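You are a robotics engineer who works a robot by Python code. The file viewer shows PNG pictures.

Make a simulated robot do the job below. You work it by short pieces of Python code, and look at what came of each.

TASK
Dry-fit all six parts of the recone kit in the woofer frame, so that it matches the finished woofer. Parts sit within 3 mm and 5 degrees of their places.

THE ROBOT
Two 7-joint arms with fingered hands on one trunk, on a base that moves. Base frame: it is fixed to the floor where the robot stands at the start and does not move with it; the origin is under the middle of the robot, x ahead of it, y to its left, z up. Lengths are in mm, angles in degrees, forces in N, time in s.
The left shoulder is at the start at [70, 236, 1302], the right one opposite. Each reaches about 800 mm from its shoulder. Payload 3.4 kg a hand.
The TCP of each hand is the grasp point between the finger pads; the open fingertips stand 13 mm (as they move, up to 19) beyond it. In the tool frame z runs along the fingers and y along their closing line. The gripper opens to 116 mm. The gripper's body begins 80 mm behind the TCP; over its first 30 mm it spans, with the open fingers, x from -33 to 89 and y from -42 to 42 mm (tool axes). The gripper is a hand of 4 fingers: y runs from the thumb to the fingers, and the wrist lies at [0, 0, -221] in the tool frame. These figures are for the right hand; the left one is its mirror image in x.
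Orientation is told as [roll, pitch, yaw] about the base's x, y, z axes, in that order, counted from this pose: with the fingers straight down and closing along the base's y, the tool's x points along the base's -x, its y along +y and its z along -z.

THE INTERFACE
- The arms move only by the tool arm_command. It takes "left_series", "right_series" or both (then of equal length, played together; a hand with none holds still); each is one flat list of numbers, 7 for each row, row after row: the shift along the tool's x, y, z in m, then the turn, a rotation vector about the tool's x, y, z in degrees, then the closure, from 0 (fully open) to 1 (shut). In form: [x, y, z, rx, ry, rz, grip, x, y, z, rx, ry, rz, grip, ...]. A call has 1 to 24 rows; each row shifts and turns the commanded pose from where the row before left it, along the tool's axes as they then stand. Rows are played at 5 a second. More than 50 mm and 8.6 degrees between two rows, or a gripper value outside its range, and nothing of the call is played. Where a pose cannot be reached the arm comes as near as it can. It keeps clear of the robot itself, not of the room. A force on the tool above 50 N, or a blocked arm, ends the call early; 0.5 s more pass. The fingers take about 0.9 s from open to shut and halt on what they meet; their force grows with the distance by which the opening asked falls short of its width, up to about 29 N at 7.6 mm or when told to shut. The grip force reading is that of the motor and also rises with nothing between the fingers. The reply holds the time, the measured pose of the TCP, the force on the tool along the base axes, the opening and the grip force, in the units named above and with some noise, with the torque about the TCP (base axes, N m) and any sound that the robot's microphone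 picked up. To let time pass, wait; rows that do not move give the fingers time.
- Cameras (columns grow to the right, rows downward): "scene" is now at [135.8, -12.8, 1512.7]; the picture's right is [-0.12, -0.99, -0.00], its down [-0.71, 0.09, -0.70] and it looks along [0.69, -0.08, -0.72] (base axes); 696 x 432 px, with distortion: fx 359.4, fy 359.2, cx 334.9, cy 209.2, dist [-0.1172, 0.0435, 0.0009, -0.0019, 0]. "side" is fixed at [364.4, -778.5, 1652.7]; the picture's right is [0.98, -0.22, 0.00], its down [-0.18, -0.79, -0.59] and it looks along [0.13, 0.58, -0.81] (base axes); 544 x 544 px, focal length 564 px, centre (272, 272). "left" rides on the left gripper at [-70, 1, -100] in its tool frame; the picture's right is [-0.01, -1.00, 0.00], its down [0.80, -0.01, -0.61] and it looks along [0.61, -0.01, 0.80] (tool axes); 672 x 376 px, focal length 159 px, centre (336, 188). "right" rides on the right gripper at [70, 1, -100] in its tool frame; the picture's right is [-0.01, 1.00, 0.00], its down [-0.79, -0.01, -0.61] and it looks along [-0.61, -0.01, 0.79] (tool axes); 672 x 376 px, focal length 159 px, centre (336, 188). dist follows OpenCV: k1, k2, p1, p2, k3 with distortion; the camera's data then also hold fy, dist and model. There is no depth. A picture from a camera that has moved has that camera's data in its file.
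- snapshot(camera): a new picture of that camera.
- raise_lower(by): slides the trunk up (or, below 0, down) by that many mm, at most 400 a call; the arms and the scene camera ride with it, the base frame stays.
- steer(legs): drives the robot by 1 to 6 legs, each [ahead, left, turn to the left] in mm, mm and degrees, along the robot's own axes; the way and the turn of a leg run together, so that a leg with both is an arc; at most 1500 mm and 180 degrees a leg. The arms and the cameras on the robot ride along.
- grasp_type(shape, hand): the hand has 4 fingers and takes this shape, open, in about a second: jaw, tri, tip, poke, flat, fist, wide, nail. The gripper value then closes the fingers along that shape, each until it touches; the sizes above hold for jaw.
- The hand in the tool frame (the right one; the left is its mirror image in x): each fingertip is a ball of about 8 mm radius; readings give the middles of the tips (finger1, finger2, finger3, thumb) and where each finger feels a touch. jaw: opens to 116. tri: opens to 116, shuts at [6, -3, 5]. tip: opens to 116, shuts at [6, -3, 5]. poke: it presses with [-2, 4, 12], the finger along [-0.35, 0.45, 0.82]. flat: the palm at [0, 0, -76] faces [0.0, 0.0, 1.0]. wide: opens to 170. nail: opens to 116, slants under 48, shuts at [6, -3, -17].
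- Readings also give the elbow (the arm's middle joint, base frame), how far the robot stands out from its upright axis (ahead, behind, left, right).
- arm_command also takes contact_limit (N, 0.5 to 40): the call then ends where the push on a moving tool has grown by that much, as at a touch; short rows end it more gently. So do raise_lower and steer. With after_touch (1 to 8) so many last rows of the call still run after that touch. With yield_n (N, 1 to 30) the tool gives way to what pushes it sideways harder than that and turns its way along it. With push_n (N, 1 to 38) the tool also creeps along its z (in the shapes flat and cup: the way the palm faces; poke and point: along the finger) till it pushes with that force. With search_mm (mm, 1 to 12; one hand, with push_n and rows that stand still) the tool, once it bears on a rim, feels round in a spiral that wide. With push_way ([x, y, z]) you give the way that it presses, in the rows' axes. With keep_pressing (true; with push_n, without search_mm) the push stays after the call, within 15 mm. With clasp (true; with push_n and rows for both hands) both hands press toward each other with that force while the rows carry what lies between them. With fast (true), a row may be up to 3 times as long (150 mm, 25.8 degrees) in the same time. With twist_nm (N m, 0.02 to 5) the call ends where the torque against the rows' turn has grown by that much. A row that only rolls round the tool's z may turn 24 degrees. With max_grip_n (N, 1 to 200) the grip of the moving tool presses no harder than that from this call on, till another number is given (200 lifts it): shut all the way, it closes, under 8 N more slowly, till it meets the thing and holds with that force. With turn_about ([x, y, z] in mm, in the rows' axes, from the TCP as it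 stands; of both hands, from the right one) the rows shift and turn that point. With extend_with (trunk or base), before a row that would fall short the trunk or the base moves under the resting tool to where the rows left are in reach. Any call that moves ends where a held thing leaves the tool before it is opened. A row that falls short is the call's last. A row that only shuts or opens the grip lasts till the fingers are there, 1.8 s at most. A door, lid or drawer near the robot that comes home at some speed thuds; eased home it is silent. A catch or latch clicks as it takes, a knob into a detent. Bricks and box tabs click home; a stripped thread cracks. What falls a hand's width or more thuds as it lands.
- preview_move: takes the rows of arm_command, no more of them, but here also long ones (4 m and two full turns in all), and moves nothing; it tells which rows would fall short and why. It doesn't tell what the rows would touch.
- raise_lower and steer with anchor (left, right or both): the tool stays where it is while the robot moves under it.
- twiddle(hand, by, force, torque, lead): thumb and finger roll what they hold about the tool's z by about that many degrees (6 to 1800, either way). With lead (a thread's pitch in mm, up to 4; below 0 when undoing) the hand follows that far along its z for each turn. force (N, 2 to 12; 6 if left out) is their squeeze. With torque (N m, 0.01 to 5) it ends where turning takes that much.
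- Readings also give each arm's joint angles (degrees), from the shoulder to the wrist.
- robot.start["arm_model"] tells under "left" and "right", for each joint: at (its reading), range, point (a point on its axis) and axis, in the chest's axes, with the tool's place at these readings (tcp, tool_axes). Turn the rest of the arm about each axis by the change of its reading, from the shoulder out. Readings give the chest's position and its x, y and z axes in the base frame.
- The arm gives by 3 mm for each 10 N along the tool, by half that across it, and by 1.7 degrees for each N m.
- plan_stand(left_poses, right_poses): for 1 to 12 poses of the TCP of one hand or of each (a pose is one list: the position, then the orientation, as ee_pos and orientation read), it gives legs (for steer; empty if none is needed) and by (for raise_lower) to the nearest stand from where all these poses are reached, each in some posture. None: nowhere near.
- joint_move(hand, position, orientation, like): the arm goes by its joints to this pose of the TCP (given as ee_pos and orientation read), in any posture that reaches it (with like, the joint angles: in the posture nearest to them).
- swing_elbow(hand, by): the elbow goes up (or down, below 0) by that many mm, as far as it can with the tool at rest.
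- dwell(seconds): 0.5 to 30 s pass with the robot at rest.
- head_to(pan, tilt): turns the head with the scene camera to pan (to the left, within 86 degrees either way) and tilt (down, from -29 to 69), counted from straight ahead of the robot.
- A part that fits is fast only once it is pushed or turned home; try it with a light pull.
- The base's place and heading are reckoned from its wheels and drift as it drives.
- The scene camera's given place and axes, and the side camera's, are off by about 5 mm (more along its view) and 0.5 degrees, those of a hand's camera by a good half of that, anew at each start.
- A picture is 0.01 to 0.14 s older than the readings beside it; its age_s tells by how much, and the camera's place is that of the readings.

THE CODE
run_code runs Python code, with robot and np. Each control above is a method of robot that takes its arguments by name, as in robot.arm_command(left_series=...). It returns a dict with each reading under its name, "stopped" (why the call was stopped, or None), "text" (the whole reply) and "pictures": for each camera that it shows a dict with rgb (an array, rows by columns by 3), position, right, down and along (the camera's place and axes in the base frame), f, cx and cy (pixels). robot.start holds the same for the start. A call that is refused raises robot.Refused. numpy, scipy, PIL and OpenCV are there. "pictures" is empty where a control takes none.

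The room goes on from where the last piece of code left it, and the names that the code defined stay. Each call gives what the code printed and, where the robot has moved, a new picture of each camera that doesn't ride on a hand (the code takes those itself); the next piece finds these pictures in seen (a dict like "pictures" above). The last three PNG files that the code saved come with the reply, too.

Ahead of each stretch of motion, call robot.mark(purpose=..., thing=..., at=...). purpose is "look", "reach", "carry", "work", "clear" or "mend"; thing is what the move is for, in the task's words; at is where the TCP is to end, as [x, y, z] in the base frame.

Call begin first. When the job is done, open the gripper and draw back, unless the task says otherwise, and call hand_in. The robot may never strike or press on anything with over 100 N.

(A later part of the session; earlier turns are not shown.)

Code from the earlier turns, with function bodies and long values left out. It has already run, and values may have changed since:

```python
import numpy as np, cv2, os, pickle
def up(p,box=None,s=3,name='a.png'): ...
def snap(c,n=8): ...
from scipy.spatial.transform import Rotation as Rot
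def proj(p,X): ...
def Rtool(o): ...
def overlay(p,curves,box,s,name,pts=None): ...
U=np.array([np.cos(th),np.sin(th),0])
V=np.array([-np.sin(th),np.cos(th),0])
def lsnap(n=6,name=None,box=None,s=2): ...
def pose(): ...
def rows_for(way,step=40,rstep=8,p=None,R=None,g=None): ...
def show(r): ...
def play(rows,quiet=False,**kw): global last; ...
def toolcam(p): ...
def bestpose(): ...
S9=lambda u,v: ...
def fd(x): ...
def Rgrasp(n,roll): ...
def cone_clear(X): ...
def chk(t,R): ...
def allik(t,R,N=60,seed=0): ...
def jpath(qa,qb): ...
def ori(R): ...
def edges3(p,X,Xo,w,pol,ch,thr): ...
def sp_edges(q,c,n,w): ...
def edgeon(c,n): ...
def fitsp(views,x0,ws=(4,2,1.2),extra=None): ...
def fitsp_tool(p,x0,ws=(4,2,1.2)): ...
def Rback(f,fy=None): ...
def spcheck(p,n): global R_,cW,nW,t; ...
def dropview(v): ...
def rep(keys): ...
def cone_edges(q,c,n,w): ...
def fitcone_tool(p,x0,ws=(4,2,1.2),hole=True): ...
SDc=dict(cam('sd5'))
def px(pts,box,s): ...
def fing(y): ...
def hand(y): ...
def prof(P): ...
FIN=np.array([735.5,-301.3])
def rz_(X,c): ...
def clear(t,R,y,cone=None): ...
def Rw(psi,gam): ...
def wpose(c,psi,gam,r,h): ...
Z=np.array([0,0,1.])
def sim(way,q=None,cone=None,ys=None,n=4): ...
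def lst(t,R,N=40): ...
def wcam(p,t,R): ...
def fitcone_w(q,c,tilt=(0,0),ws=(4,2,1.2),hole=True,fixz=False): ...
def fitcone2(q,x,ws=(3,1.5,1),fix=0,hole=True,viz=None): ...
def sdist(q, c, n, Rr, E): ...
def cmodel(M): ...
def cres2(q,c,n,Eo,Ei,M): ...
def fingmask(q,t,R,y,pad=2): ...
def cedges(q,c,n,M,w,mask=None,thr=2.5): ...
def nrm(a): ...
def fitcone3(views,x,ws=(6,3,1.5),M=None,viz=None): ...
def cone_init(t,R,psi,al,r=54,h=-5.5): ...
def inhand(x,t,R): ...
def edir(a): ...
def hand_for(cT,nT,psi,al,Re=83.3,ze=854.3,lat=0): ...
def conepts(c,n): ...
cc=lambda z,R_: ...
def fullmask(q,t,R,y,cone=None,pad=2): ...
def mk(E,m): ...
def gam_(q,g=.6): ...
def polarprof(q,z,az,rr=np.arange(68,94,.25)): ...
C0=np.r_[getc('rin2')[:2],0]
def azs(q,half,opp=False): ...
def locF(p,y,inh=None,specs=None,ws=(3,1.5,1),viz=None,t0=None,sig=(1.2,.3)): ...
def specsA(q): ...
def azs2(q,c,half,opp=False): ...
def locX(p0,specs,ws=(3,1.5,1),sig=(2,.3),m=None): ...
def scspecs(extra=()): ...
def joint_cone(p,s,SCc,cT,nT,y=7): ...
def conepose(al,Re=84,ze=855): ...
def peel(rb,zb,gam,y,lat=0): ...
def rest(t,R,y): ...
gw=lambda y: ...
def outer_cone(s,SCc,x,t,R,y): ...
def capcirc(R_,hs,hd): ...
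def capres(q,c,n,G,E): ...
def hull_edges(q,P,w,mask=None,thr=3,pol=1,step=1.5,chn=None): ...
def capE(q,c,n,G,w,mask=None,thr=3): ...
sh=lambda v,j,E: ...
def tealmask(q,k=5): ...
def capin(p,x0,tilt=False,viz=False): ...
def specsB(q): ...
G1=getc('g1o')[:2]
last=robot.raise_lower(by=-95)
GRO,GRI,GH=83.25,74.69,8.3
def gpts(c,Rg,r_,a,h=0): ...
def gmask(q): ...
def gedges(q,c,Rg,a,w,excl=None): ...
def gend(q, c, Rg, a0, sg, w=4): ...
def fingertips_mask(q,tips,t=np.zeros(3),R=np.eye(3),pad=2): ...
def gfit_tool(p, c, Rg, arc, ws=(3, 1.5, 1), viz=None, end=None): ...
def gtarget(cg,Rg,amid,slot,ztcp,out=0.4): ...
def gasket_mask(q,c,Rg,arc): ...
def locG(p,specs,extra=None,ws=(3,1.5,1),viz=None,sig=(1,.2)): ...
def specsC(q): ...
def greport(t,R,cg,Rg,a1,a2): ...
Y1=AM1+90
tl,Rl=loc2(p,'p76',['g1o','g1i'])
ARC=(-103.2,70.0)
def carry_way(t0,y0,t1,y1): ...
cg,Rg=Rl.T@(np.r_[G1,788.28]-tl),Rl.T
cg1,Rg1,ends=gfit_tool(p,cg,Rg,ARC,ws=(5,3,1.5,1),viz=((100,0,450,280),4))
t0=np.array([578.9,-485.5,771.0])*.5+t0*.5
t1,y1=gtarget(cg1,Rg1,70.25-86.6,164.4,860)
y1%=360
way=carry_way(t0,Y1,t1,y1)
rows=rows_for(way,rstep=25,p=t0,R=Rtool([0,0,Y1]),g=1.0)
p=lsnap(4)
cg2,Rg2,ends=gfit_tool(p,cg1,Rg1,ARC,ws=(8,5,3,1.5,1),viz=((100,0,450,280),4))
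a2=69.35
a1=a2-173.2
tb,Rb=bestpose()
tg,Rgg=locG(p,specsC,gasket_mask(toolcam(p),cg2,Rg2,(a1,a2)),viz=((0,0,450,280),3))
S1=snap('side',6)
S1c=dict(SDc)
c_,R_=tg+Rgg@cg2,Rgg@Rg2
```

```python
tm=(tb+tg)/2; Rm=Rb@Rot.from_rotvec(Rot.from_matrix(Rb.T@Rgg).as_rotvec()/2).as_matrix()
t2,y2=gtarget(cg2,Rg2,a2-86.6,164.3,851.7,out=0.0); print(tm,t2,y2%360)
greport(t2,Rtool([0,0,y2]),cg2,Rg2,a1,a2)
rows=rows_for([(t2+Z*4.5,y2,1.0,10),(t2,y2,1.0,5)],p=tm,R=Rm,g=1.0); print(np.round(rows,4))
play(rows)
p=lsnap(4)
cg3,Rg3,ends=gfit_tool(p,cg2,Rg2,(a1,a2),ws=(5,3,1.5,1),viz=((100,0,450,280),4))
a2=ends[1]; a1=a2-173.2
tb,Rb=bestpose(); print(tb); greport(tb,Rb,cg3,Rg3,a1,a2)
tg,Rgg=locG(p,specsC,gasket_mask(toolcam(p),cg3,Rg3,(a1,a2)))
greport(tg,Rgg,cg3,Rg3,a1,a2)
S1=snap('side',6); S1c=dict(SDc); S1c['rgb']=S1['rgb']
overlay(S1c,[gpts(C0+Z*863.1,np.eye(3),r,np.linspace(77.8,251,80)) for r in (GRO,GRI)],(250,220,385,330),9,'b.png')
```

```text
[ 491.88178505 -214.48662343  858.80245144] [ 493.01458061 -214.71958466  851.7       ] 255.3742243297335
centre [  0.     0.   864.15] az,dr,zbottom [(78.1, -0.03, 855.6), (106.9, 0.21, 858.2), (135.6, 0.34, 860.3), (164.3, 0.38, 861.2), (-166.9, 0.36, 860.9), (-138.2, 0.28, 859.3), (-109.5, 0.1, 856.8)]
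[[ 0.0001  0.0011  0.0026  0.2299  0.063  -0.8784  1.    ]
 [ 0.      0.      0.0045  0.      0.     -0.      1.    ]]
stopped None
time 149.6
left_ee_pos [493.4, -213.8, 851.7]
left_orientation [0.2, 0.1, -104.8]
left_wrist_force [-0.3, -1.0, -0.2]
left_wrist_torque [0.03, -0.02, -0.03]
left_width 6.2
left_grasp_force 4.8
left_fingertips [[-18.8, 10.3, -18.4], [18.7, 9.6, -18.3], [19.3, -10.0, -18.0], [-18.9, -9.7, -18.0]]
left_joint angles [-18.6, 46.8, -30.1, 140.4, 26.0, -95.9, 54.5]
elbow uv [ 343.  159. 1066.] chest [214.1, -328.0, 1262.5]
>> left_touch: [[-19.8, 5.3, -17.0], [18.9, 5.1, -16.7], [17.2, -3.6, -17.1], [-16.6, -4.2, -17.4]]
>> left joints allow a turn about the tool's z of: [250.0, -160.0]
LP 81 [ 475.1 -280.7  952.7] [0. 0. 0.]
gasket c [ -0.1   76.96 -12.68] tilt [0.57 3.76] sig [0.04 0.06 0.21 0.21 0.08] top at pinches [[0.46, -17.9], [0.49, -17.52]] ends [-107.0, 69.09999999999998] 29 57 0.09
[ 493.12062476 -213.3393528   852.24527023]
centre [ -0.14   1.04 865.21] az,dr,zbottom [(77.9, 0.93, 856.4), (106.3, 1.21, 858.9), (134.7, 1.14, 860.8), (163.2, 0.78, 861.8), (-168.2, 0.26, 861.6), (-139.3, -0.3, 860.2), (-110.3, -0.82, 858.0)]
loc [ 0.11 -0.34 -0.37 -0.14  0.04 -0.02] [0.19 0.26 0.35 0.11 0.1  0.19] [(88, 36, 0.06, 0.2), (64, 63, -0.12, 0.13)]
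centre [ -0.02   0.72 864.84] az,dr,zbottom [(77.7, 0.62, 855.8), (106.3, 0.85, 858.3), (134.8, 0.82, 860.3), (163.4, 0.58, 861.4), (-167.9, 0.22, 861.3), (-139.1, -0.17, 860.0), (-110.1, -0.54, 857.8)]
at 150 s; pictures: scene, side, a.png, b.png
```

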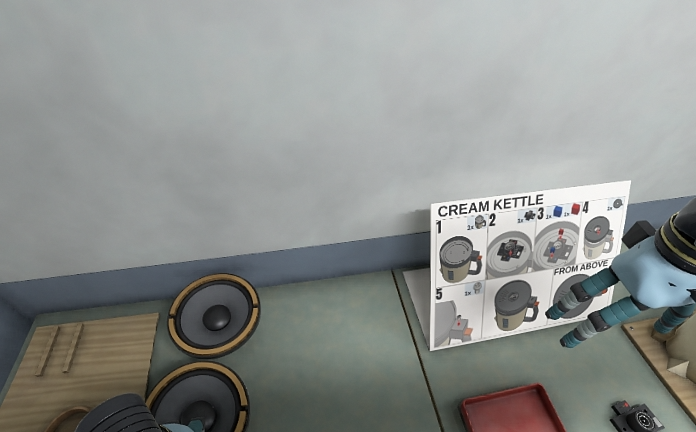

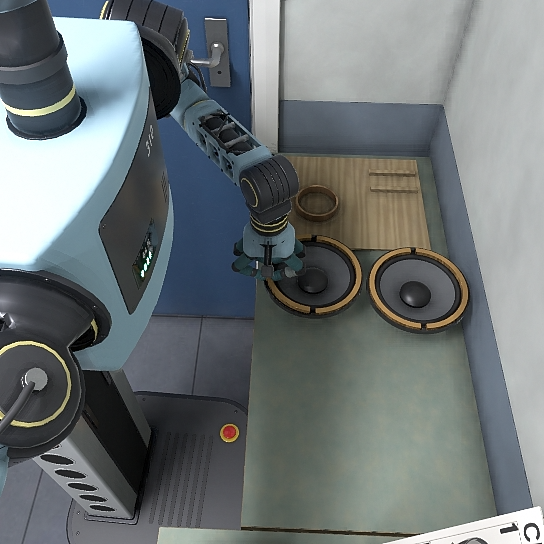

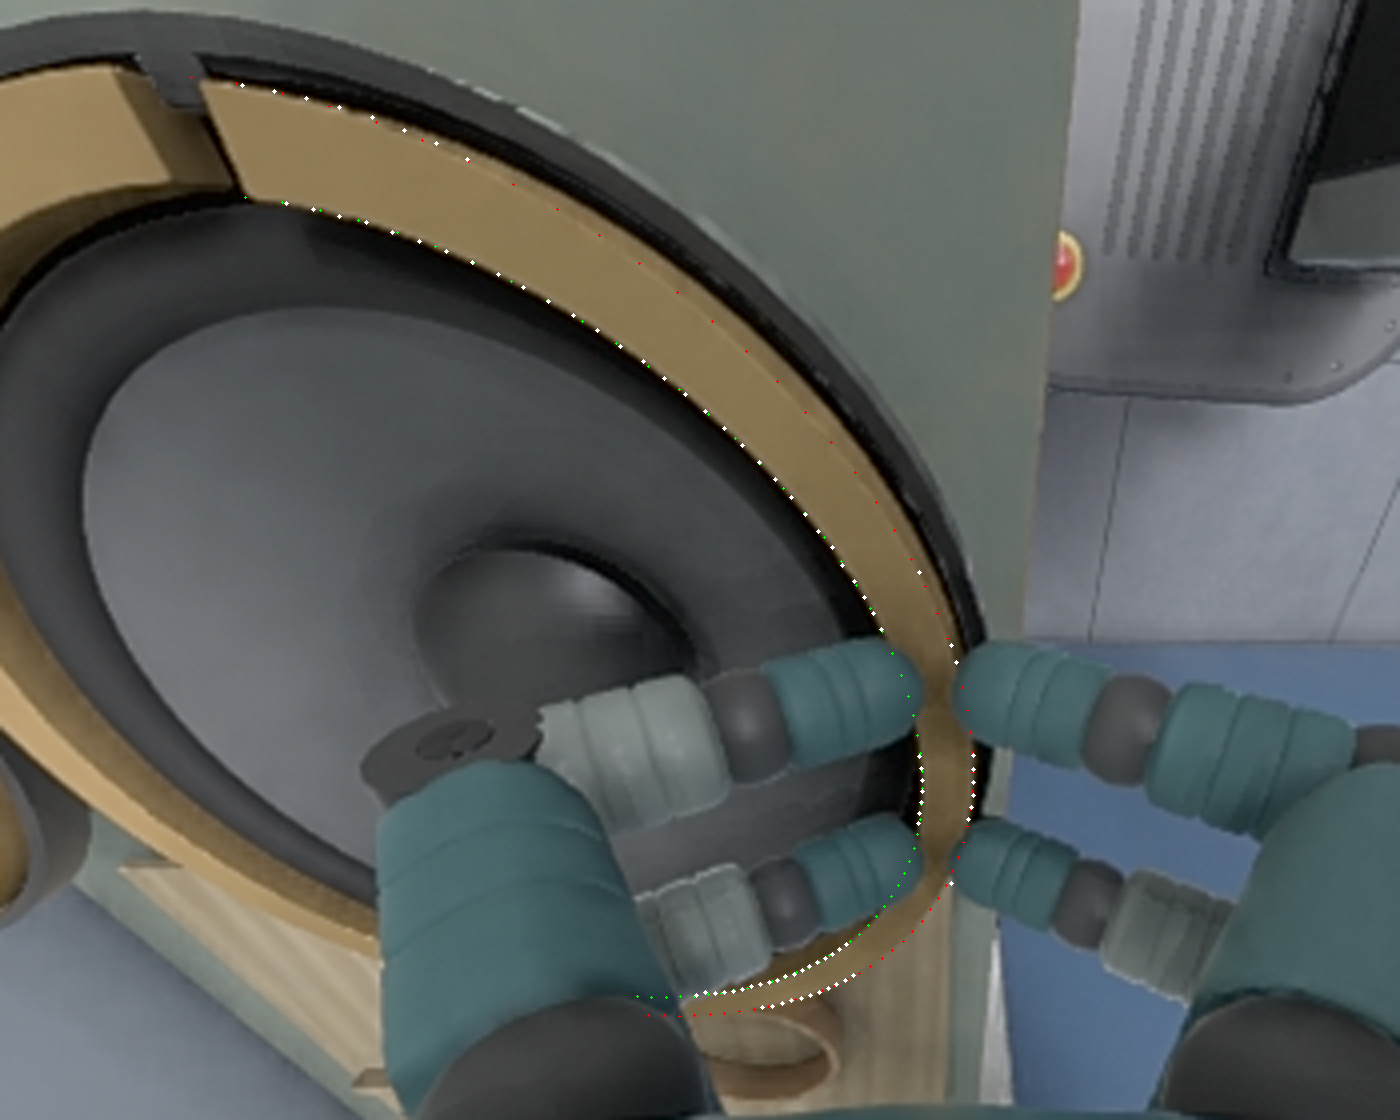

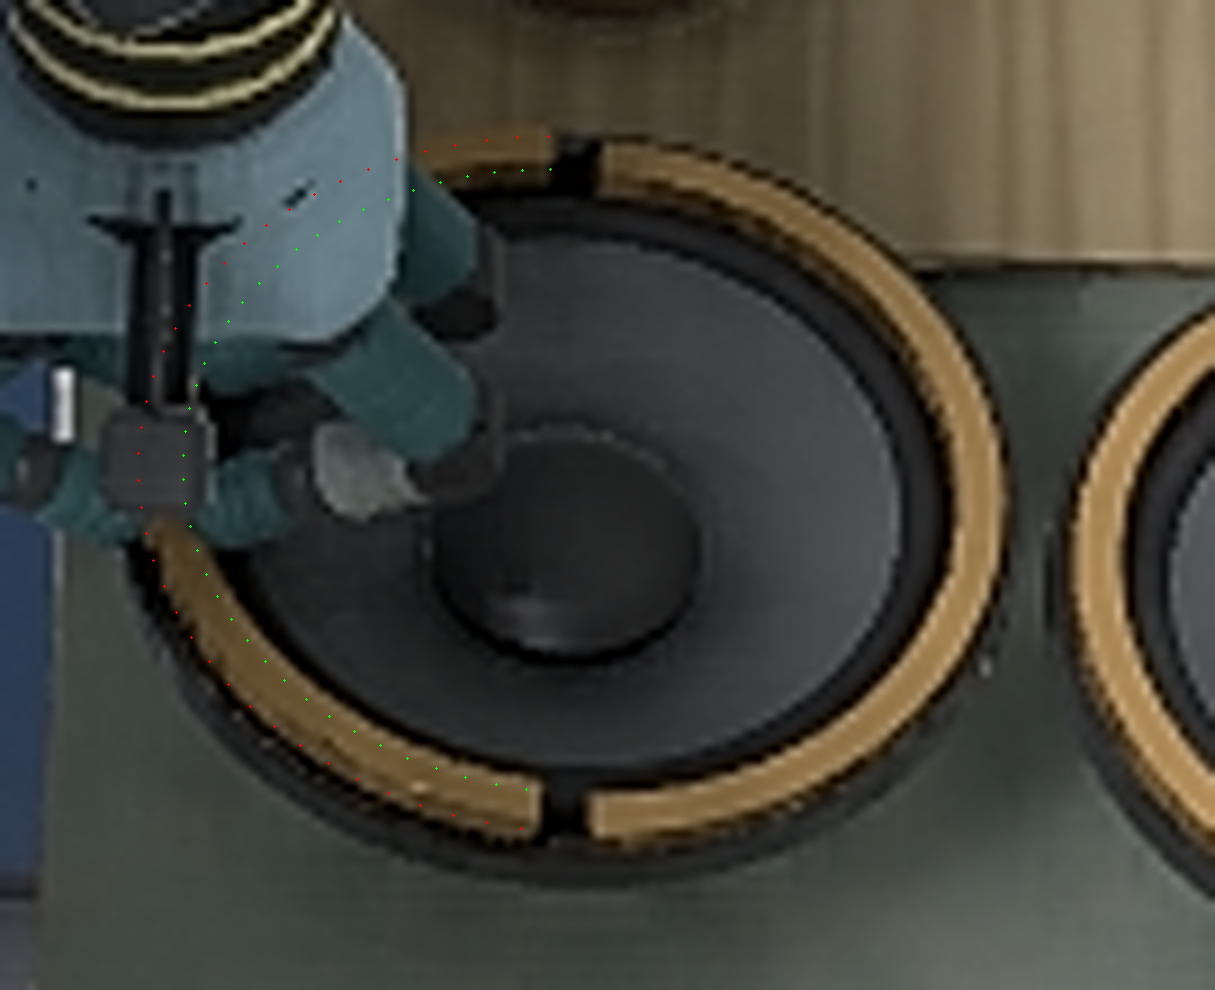

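```python
robot.mark(purpose='clear',thing='gasket half',at=[493.,-214.,874.])
play([[0,0,-0.0008,0,0,0,0.92],[0,0,-0.001,0,0,0,0.86],[0,0,-0.004,0,0,0,0.82],[0,0,-0.016,0,0,0,0.81]])
p=lsnap(6)
tb,Rb=bestpose(); print(tb)
tg,Rgg=locG(p,specsC)
q=wcam(p,tg,Rgg); q['rgb']=gam_(q,.7)['rgb'].astype(np.uint8)
overlay(q,[gpts(C0+Z*863.1,np.eye(3),r,np.linspace(-102.5,251,240)) for r in (GRO,GRI)],(0,0,450,280),3,'a.png')
S1=snap('side',6); S1c=dict(SDc); S1c['rgb']=S1['rgb']
overlay(S1c,[gpts(C0+Z*863.1,np.eye(3),r,np.linspace(77.8,251,80)) for r in (GRO,GRI)],(250,220,385,330),9,'b.png')
```

```text
stopped None
time 151.4
left_ee_pos [492.3, -213.0, 873.4]
left_orientation [0.2, 0.0, -104.9]
left_wrist_force [-0.5, 0.3, 0.4]
left_wrist_torque [0.03, 0.0, 0.0]
left_width 22.1
left_grasp_force 0.1
left_fingertips [[-19.2, 18.8, -17.4], [19.0, 18.6, -18.5], [18.6, -20.0, -17.4], [-19.4, -19.3, -16.9]]
left_joint angles [-17.7, 47.0, -28.5, 144.0, 28.1, -99.8, 55.4]
elbow uv [ 346.  162. 1068.] chest [214.1, -328.0, 1262.5]
>> left joints allow a turn about the tool's z of: [250.0, -160.0]
LP 82 [ 475.9 -281.5  973.6] [0. 0. 0.]
[ 492.92793787 -213.32716881  873.5452889 ]
loc [-0.21 -0.67  0.07  0.05 -0.12 -0.03] [0.15 0.27 0.41 0.14 0.13 0.2 ] [(88, 30, -0.02, 0.15), (64, 61, 0.09, 0.1)]
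at 151 s; pictures: scene, side, a.png, b.png
```

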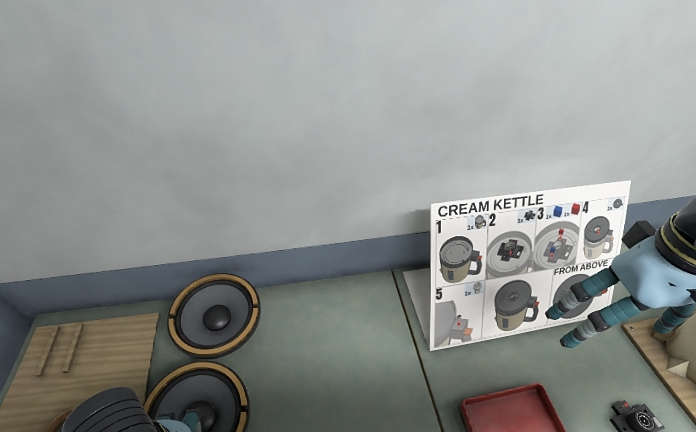

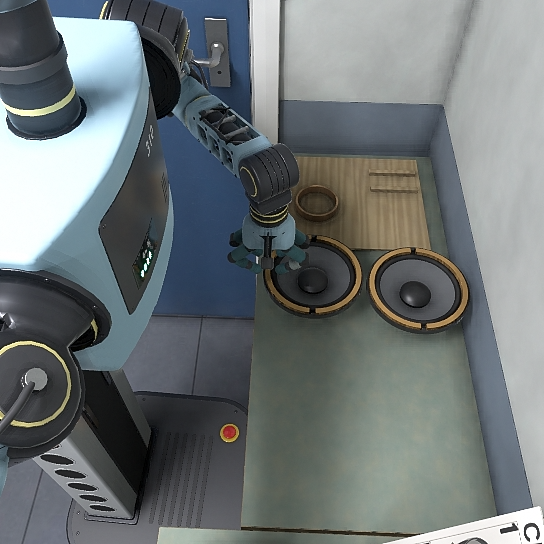

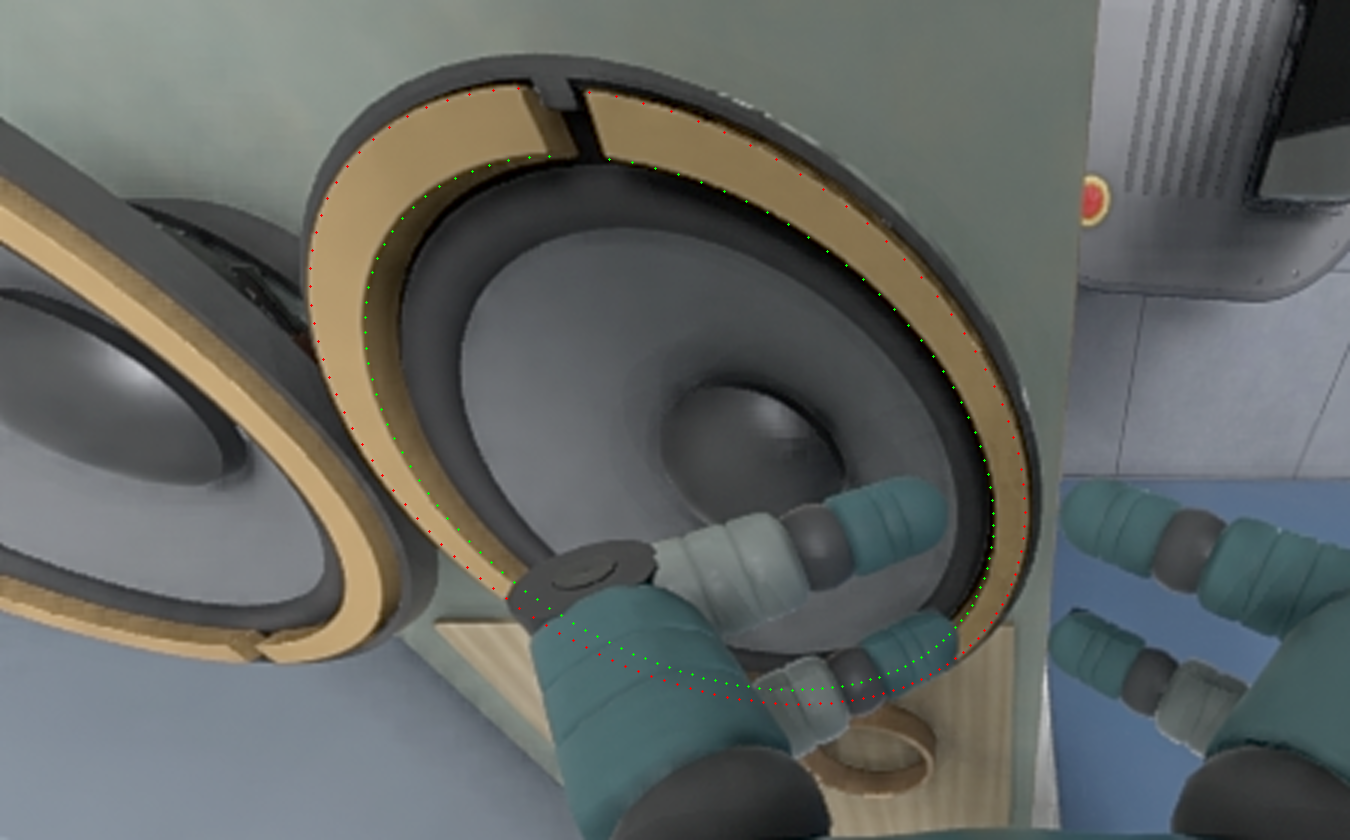

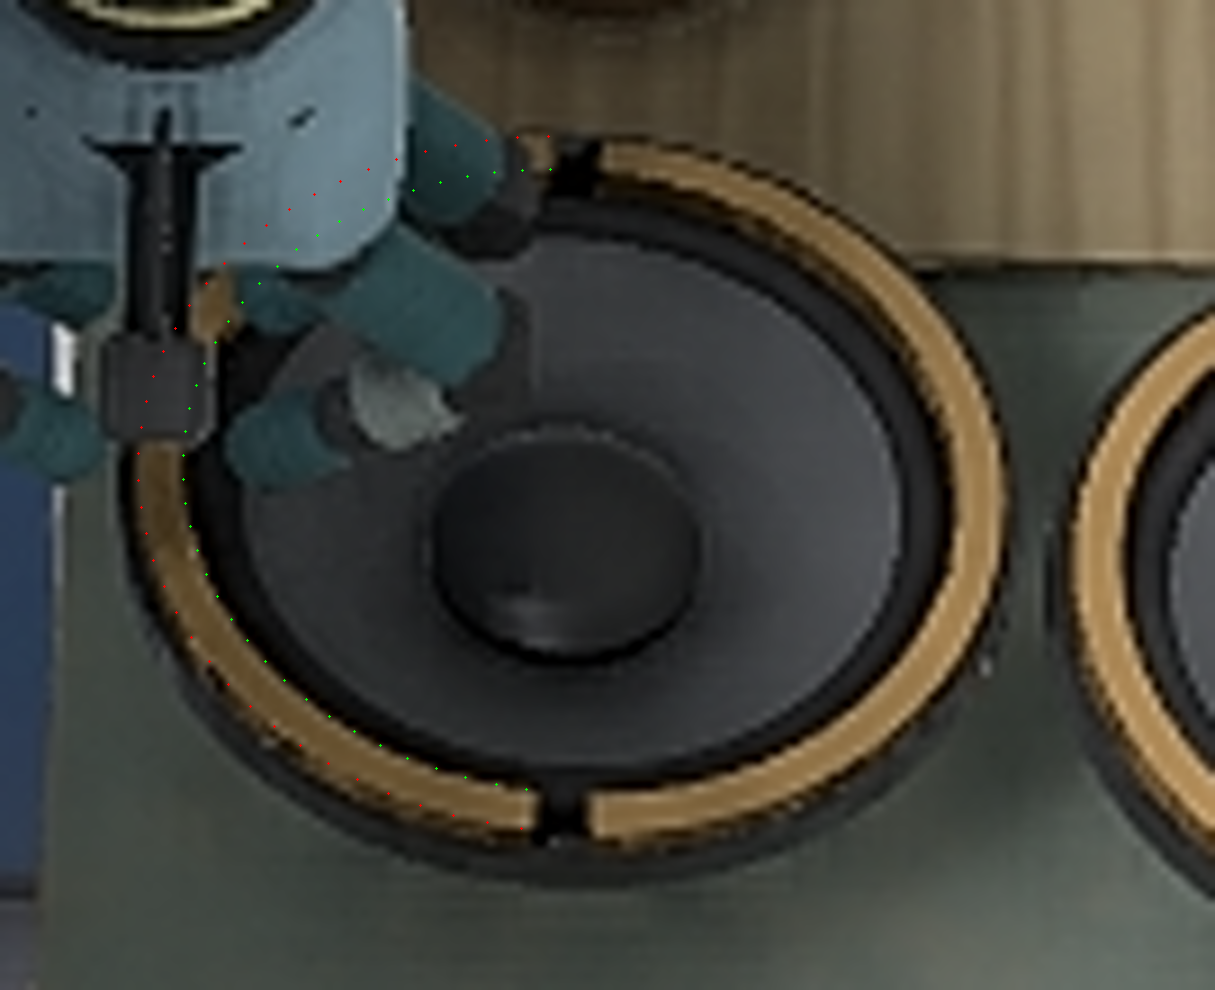

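```python
for nm,arc in (('g1',(77.8,251.)),('g2',(-102.5,70.7))):
    c,Rr=Rgg.T@(C0+Z*863.1-tg),Rgg.T
    c_,R_,ends=gfit_tool(p,c,Rr,arc,ws=(2,1.5,1))
    print(nm); greport(tg,Rgg,c_,R_,*arc)
t,R=pose()
for way in ([(t+np.array([-10,-45,25.]),255,0.7,40),(t+np.array([-22,-105,65.]),255,0.0,25)],):
    rows=rows_for(way); print(np.round(rows,3))
    print(robot.preview_move(left_series=[float(x) for r in rows for x in r])['text'])
```

```text
gasket c [-0.51 76.59  9.68] tilt [ 0.33 -0.28] sig [0.07 0.06 0.83 0.66 0.29] top at pinches [[-0.21, 9.96], [0.03, 10.17]] ends [75.79999999999998, 249.95] 61 58 0.15
g1
centre [ -0.92  -0.02 864.33] az,dr,zbottom [(78.4, -0.25, 855.7), (107.3, 0.18, 855.3), (136.0, 0.55, 855.2), (164.6, 0.79, 855.2), (-166.8, 0.83, 855.5), (-138.2, 0.67, 855.9), (-109.6, 0.35, 856.3)]
gasket c [-0.94 78.9  12.63] tilt [-0.6  -0.72] sig [0.07 0.3  0.37 0.2  0.09] top at pinches [[155.81, 11.85], [155.32, 11.46]] ends [-102.20000000000002, 69.35] 55 53 0.09
g2
centre [  1.21  -1.02 861.4 ] az,dr,zbottom [(-101.4, 0.65, 852.2), (-72.9, 1.32, 853.0), (-44.6, 1.65, 853.8), (-16.3, 1.58, 854.5), (12.1, 1.11, 854.8), (40.7, 0.38, 854.7), (69.5, -0.44, 854.2)]
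[[-0.023  0.001 -0.012  0.1   -0.     0.05   0.755]
 [-0.023  0.001 -0.012  0.1   -0.     0.05   0.7  ]
 [-0.02   0.001 -0.013  0.    -0.     0.     0.467]
 [-0.02   0.001 -0.013  0.    -0.     0.     0.233]
 [-0.02   0.001 -0.013  0.    -0.     0.     0.   ]]
every row is in reach
left fingertips at the last pose, as now bent (base frame): [[485.0, -343.0, 955.0], [495.0, -306.0, 956.0], [458.0, -296.0, 955.0], [448.0, -333.0, 955.0]]
at 151 s; pictures: scene, side
```

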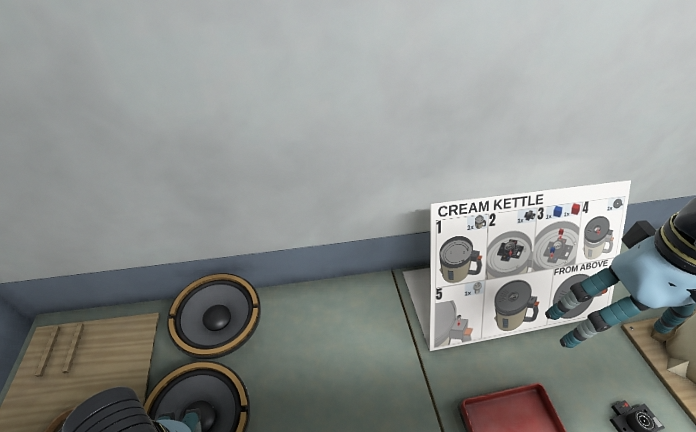

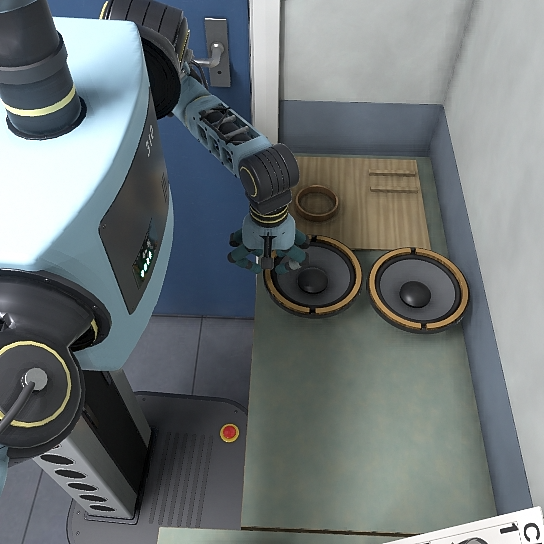

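```python
robot.mark(purpose='clear',thing='woofer frame',at=[float(t[0]-22),float(t[1]-105),float(t[2]+65+130)])
play(rows)
pA=lsnap(6,'c.png',(0,0,672,376),2)
last=robot.raise_lower(by=130); show(last)
S1=snap('side',8); S1c=dict(SDc); S1c['rgb']=S1['rgb']
up(S1,(250,220,480,345),6,'b.png')
sc=snap('scene',8); up(sc,(120,270,300,432),6,'a.png')
```

```text
stopped None
time 153.3
left_ee_pos [471.9, -321.8, 938.7]
left_orientation [-0.3, 0.0, -104.7]
left_wrist_force [0.0, 0.3, 0.0]
left_wrist_torque [-0.02, 0.04, 0.0]
left_width 114.6
left_grasp_force 0.1
left_fingertips [[-19.5, 65.3, 5.5], [18.9, 66.3, 4.5], [18.7, -66.0, 5.4], [-17.5, -66.0, 4.1]]
left_joint angles [25.5, 33.0, -62.7, 140.4, 42.6, -115.4, 85.5]
elbow uv [ 495.   89. 1049.] chest [214.4, -328.4, 1262.7]
>> left joints allow a turn about the tool's z of: [280.0, -80.0]
LP 83 [ 454.6 -389.5 1039.8] [0. 0. 0.]
stopped None
time 155.6
left_ee_pos [471.9, -323.1, 1068.1]
left_orientation [-0.2, 0.0, -105.0]
left_wrist_force [0.1, 0.8, -0.8]
left_wrist_torque [0.01, 0.03, 0.0]
left_width 114.6
left_grasp_force 0.1
left_fingertips [[-19.5, 65.3, 5.5], [18.9, 66.3, 4.5], [18.7, -66.0, 5.4], [-17.5, -66.0, 4.1]]
left_joint angles [26.3, 33.3, -63.4, 140.3, 43.0, -115.0, 86.0]
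elbow uv [ 499.   89. 1181.] chest [215.6, -329.7, 1391.3]
at 156 s; pictures: scene, side, c.png, b.png, a.png
```

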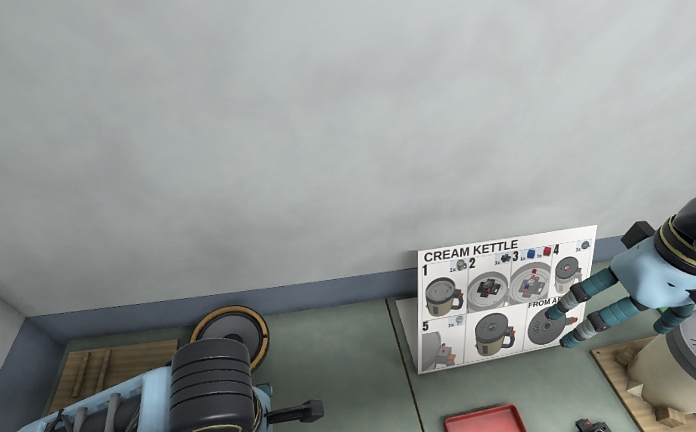

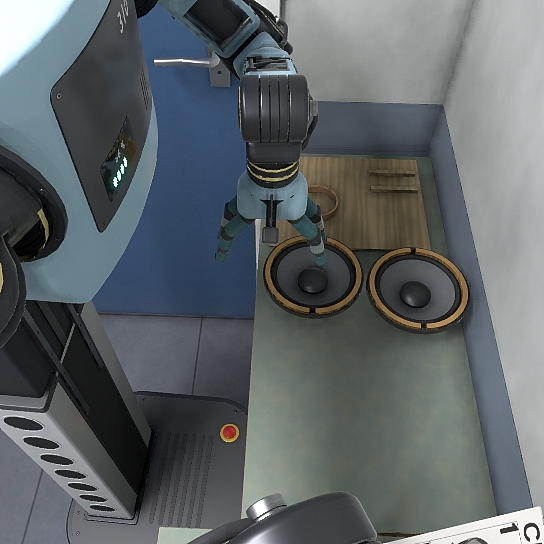

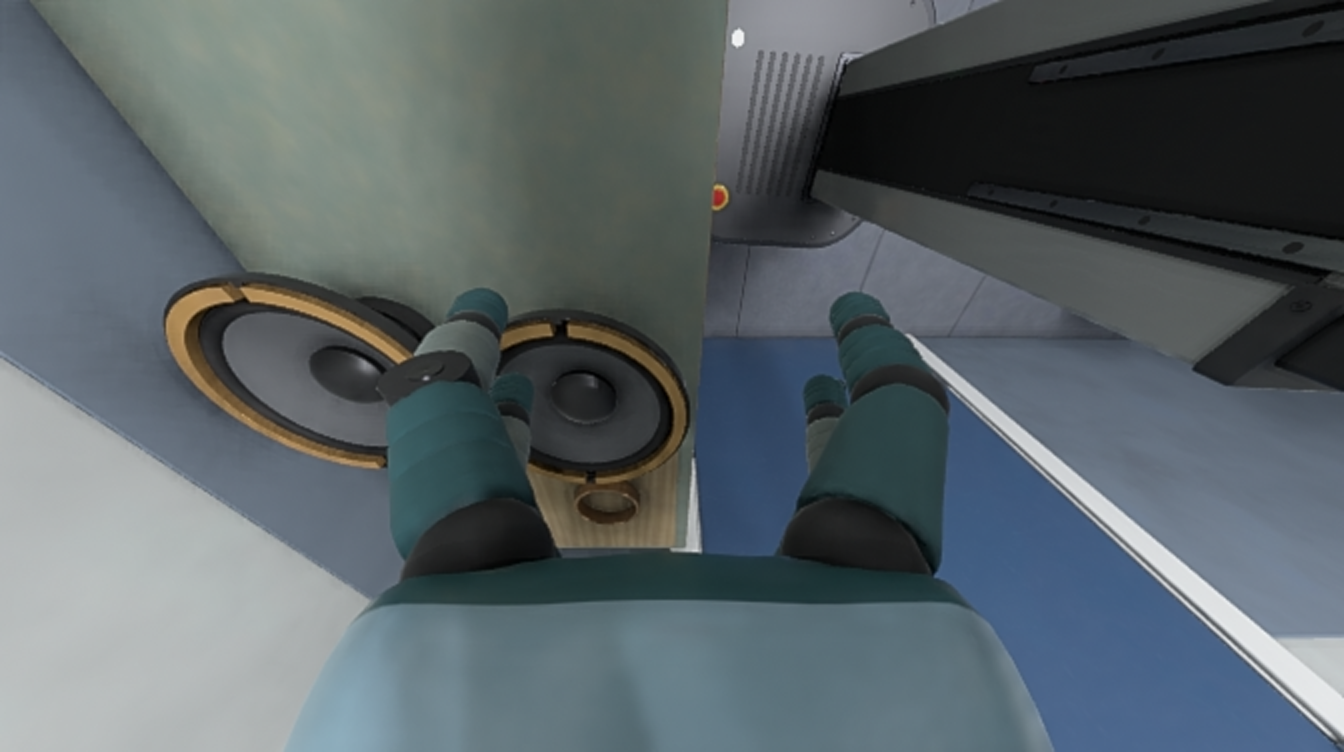

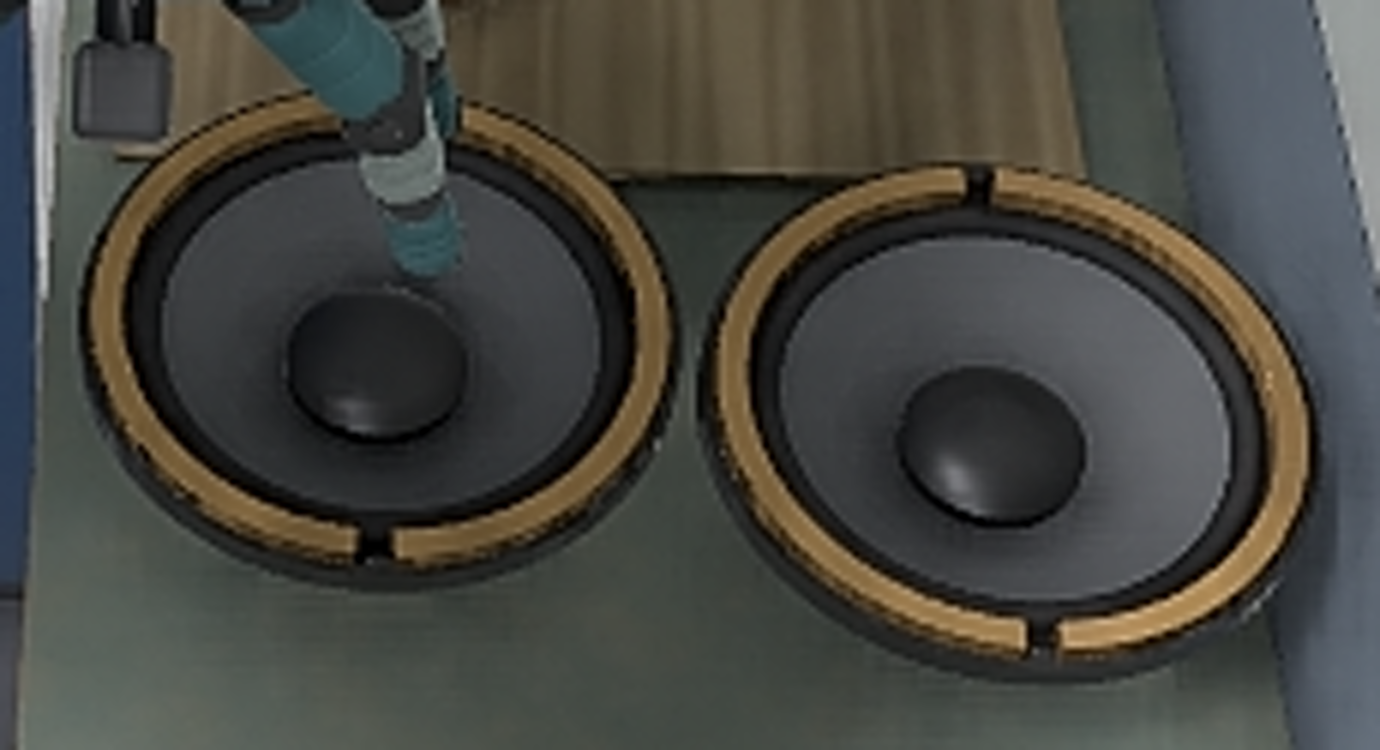

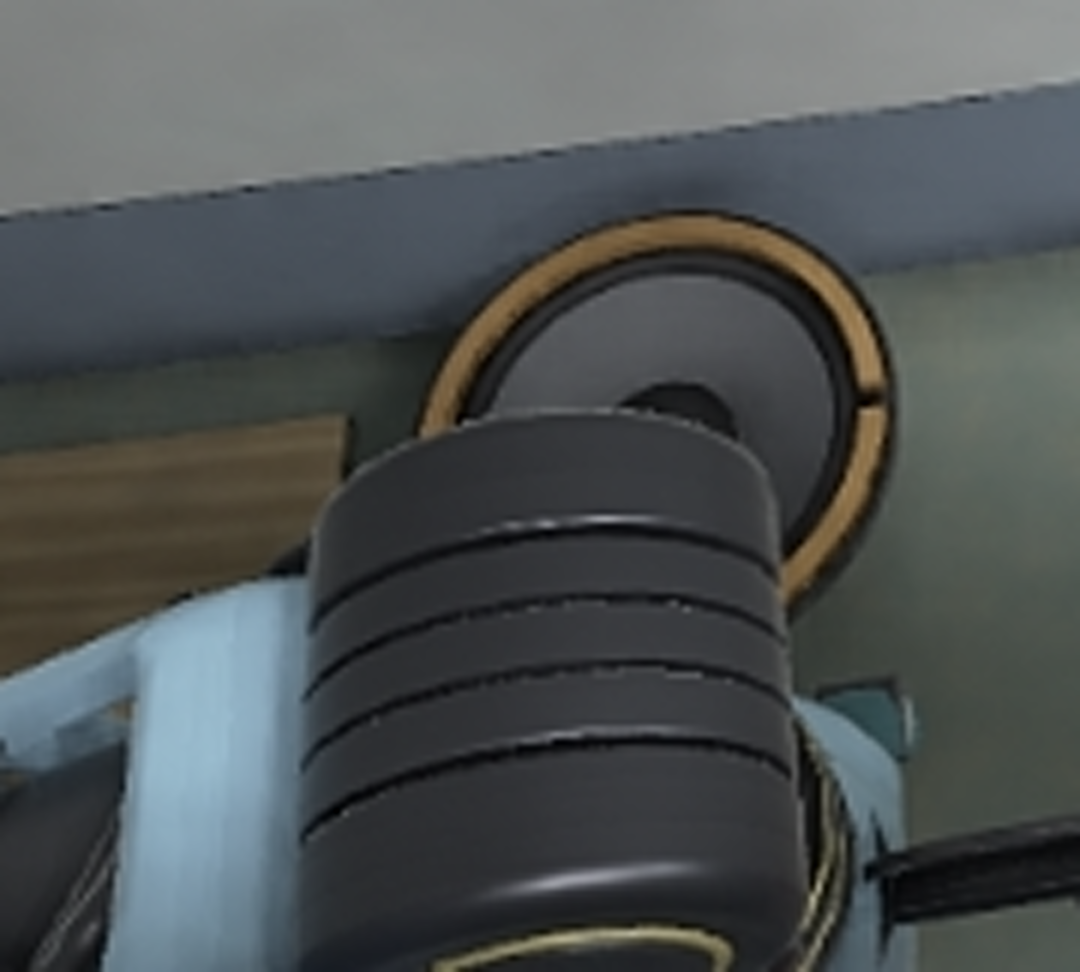

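```python
from PIL import Image
def rect(q,c,z,half,s,g=.6):
    n=int(2*half*s); xs=(np.arange(n)+.5)/s-half
    UU,VV=np.meshgrid(xs,-xs); X=np.array([c[0],c[1],z])+UU.reshape(-1,1)*U+VV.reshape(-1,1)*V
    uv=proj(q,X).reshape(n,n,2).astype(np.float32)
    im=cv2.remap(q['rgb'].astype(np.uint8),uv[...,0],uv[...,1],cv2.INTER_CUBIC)
    return np.ascontiguousarray((255*(im/255.)**g).astype(np.uint8))
def rings(im,half,s,rs):
    for r in rs:
        for a in np.arange(0,360,4.):
            x,y=int((half+r*np.cos(np.radians(a)))*s),int((half-r*np.sin(np.radians(a)))*s); im[y:y+2,x:x+2]=(255,0,0)
    return im
A=[rings(rect(S1c,c,863.1,95,4),95,4,(GRI,GRO)) for c in (C0,FIN)]
Image.fromarray(np.hstack(A)).save('a.png')
B=[rings(rect(S1c,c,834,40,9,.5),40,9,(26,)) for c in (C0,FIN)]
Image.fromarray(np.hstack(B)).save('b.png')
q=wcam(p,tg,Rgg)
Cc=[rings(rect(q,c,834,40,9,.5),40,9,(26,)) for c in (C0,FIN)]
Image.fromarray(np.hstack(Cc)).save('c.png')
```

```text
at 156 s; pictures: a.png, b.png, c.png
```

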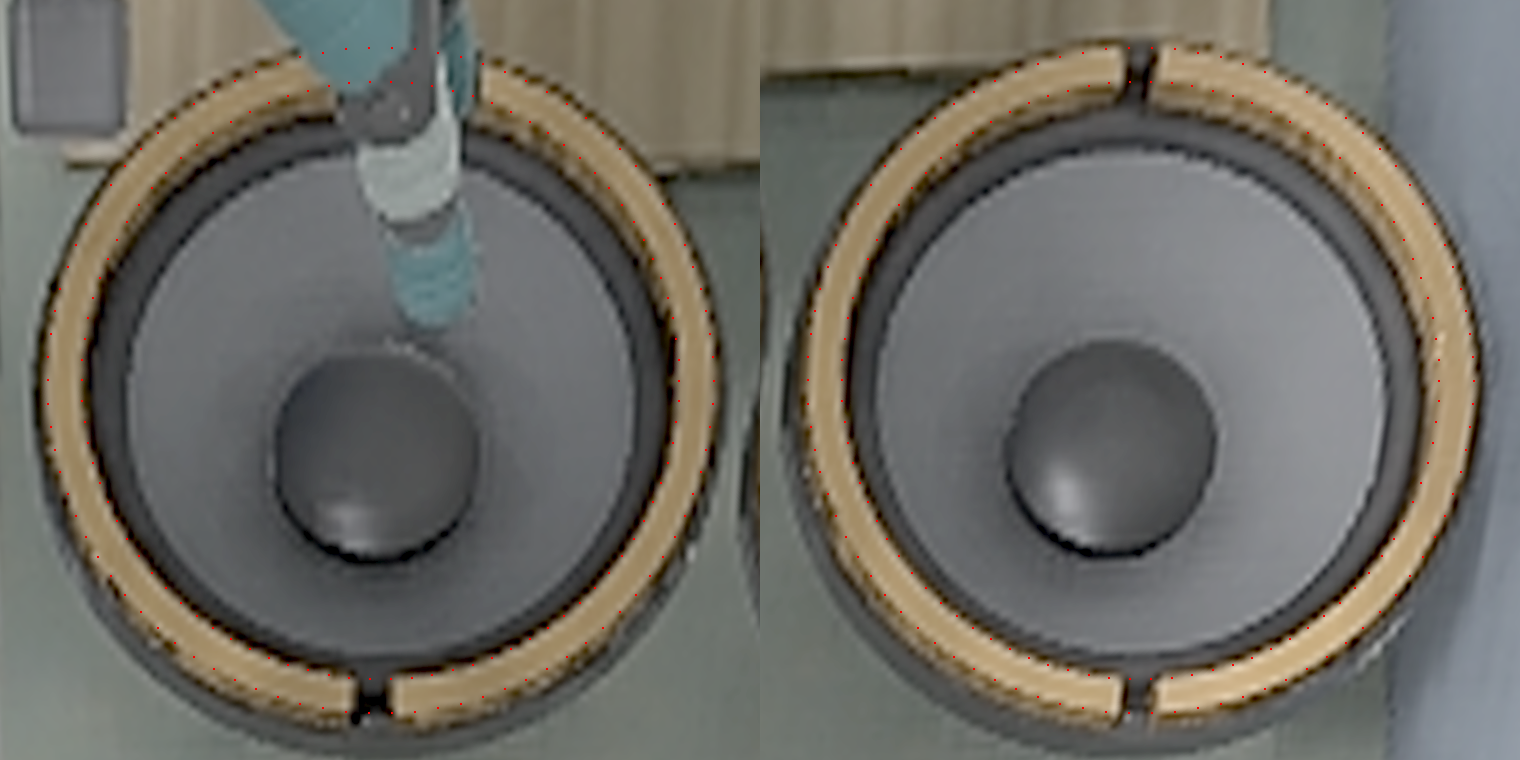

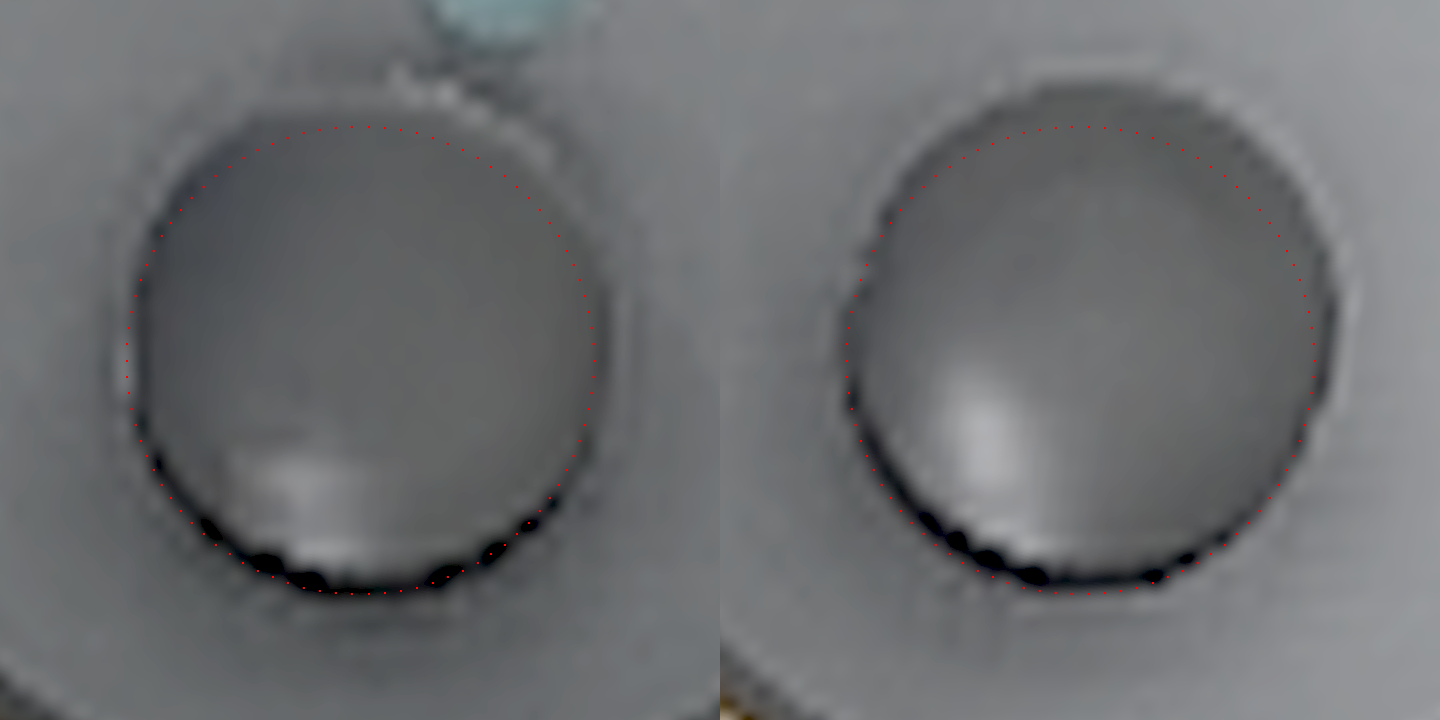

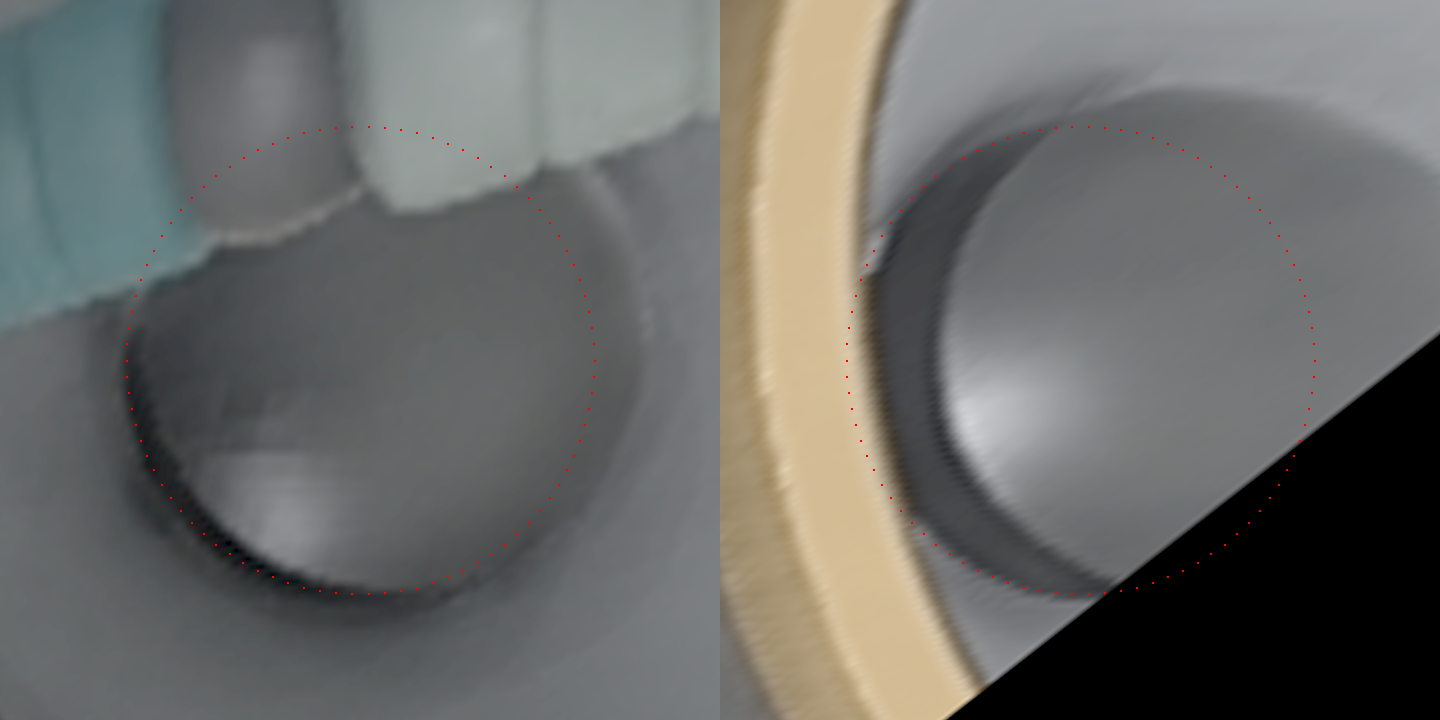

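Request:
hand_in()

```text
Handed in.
```

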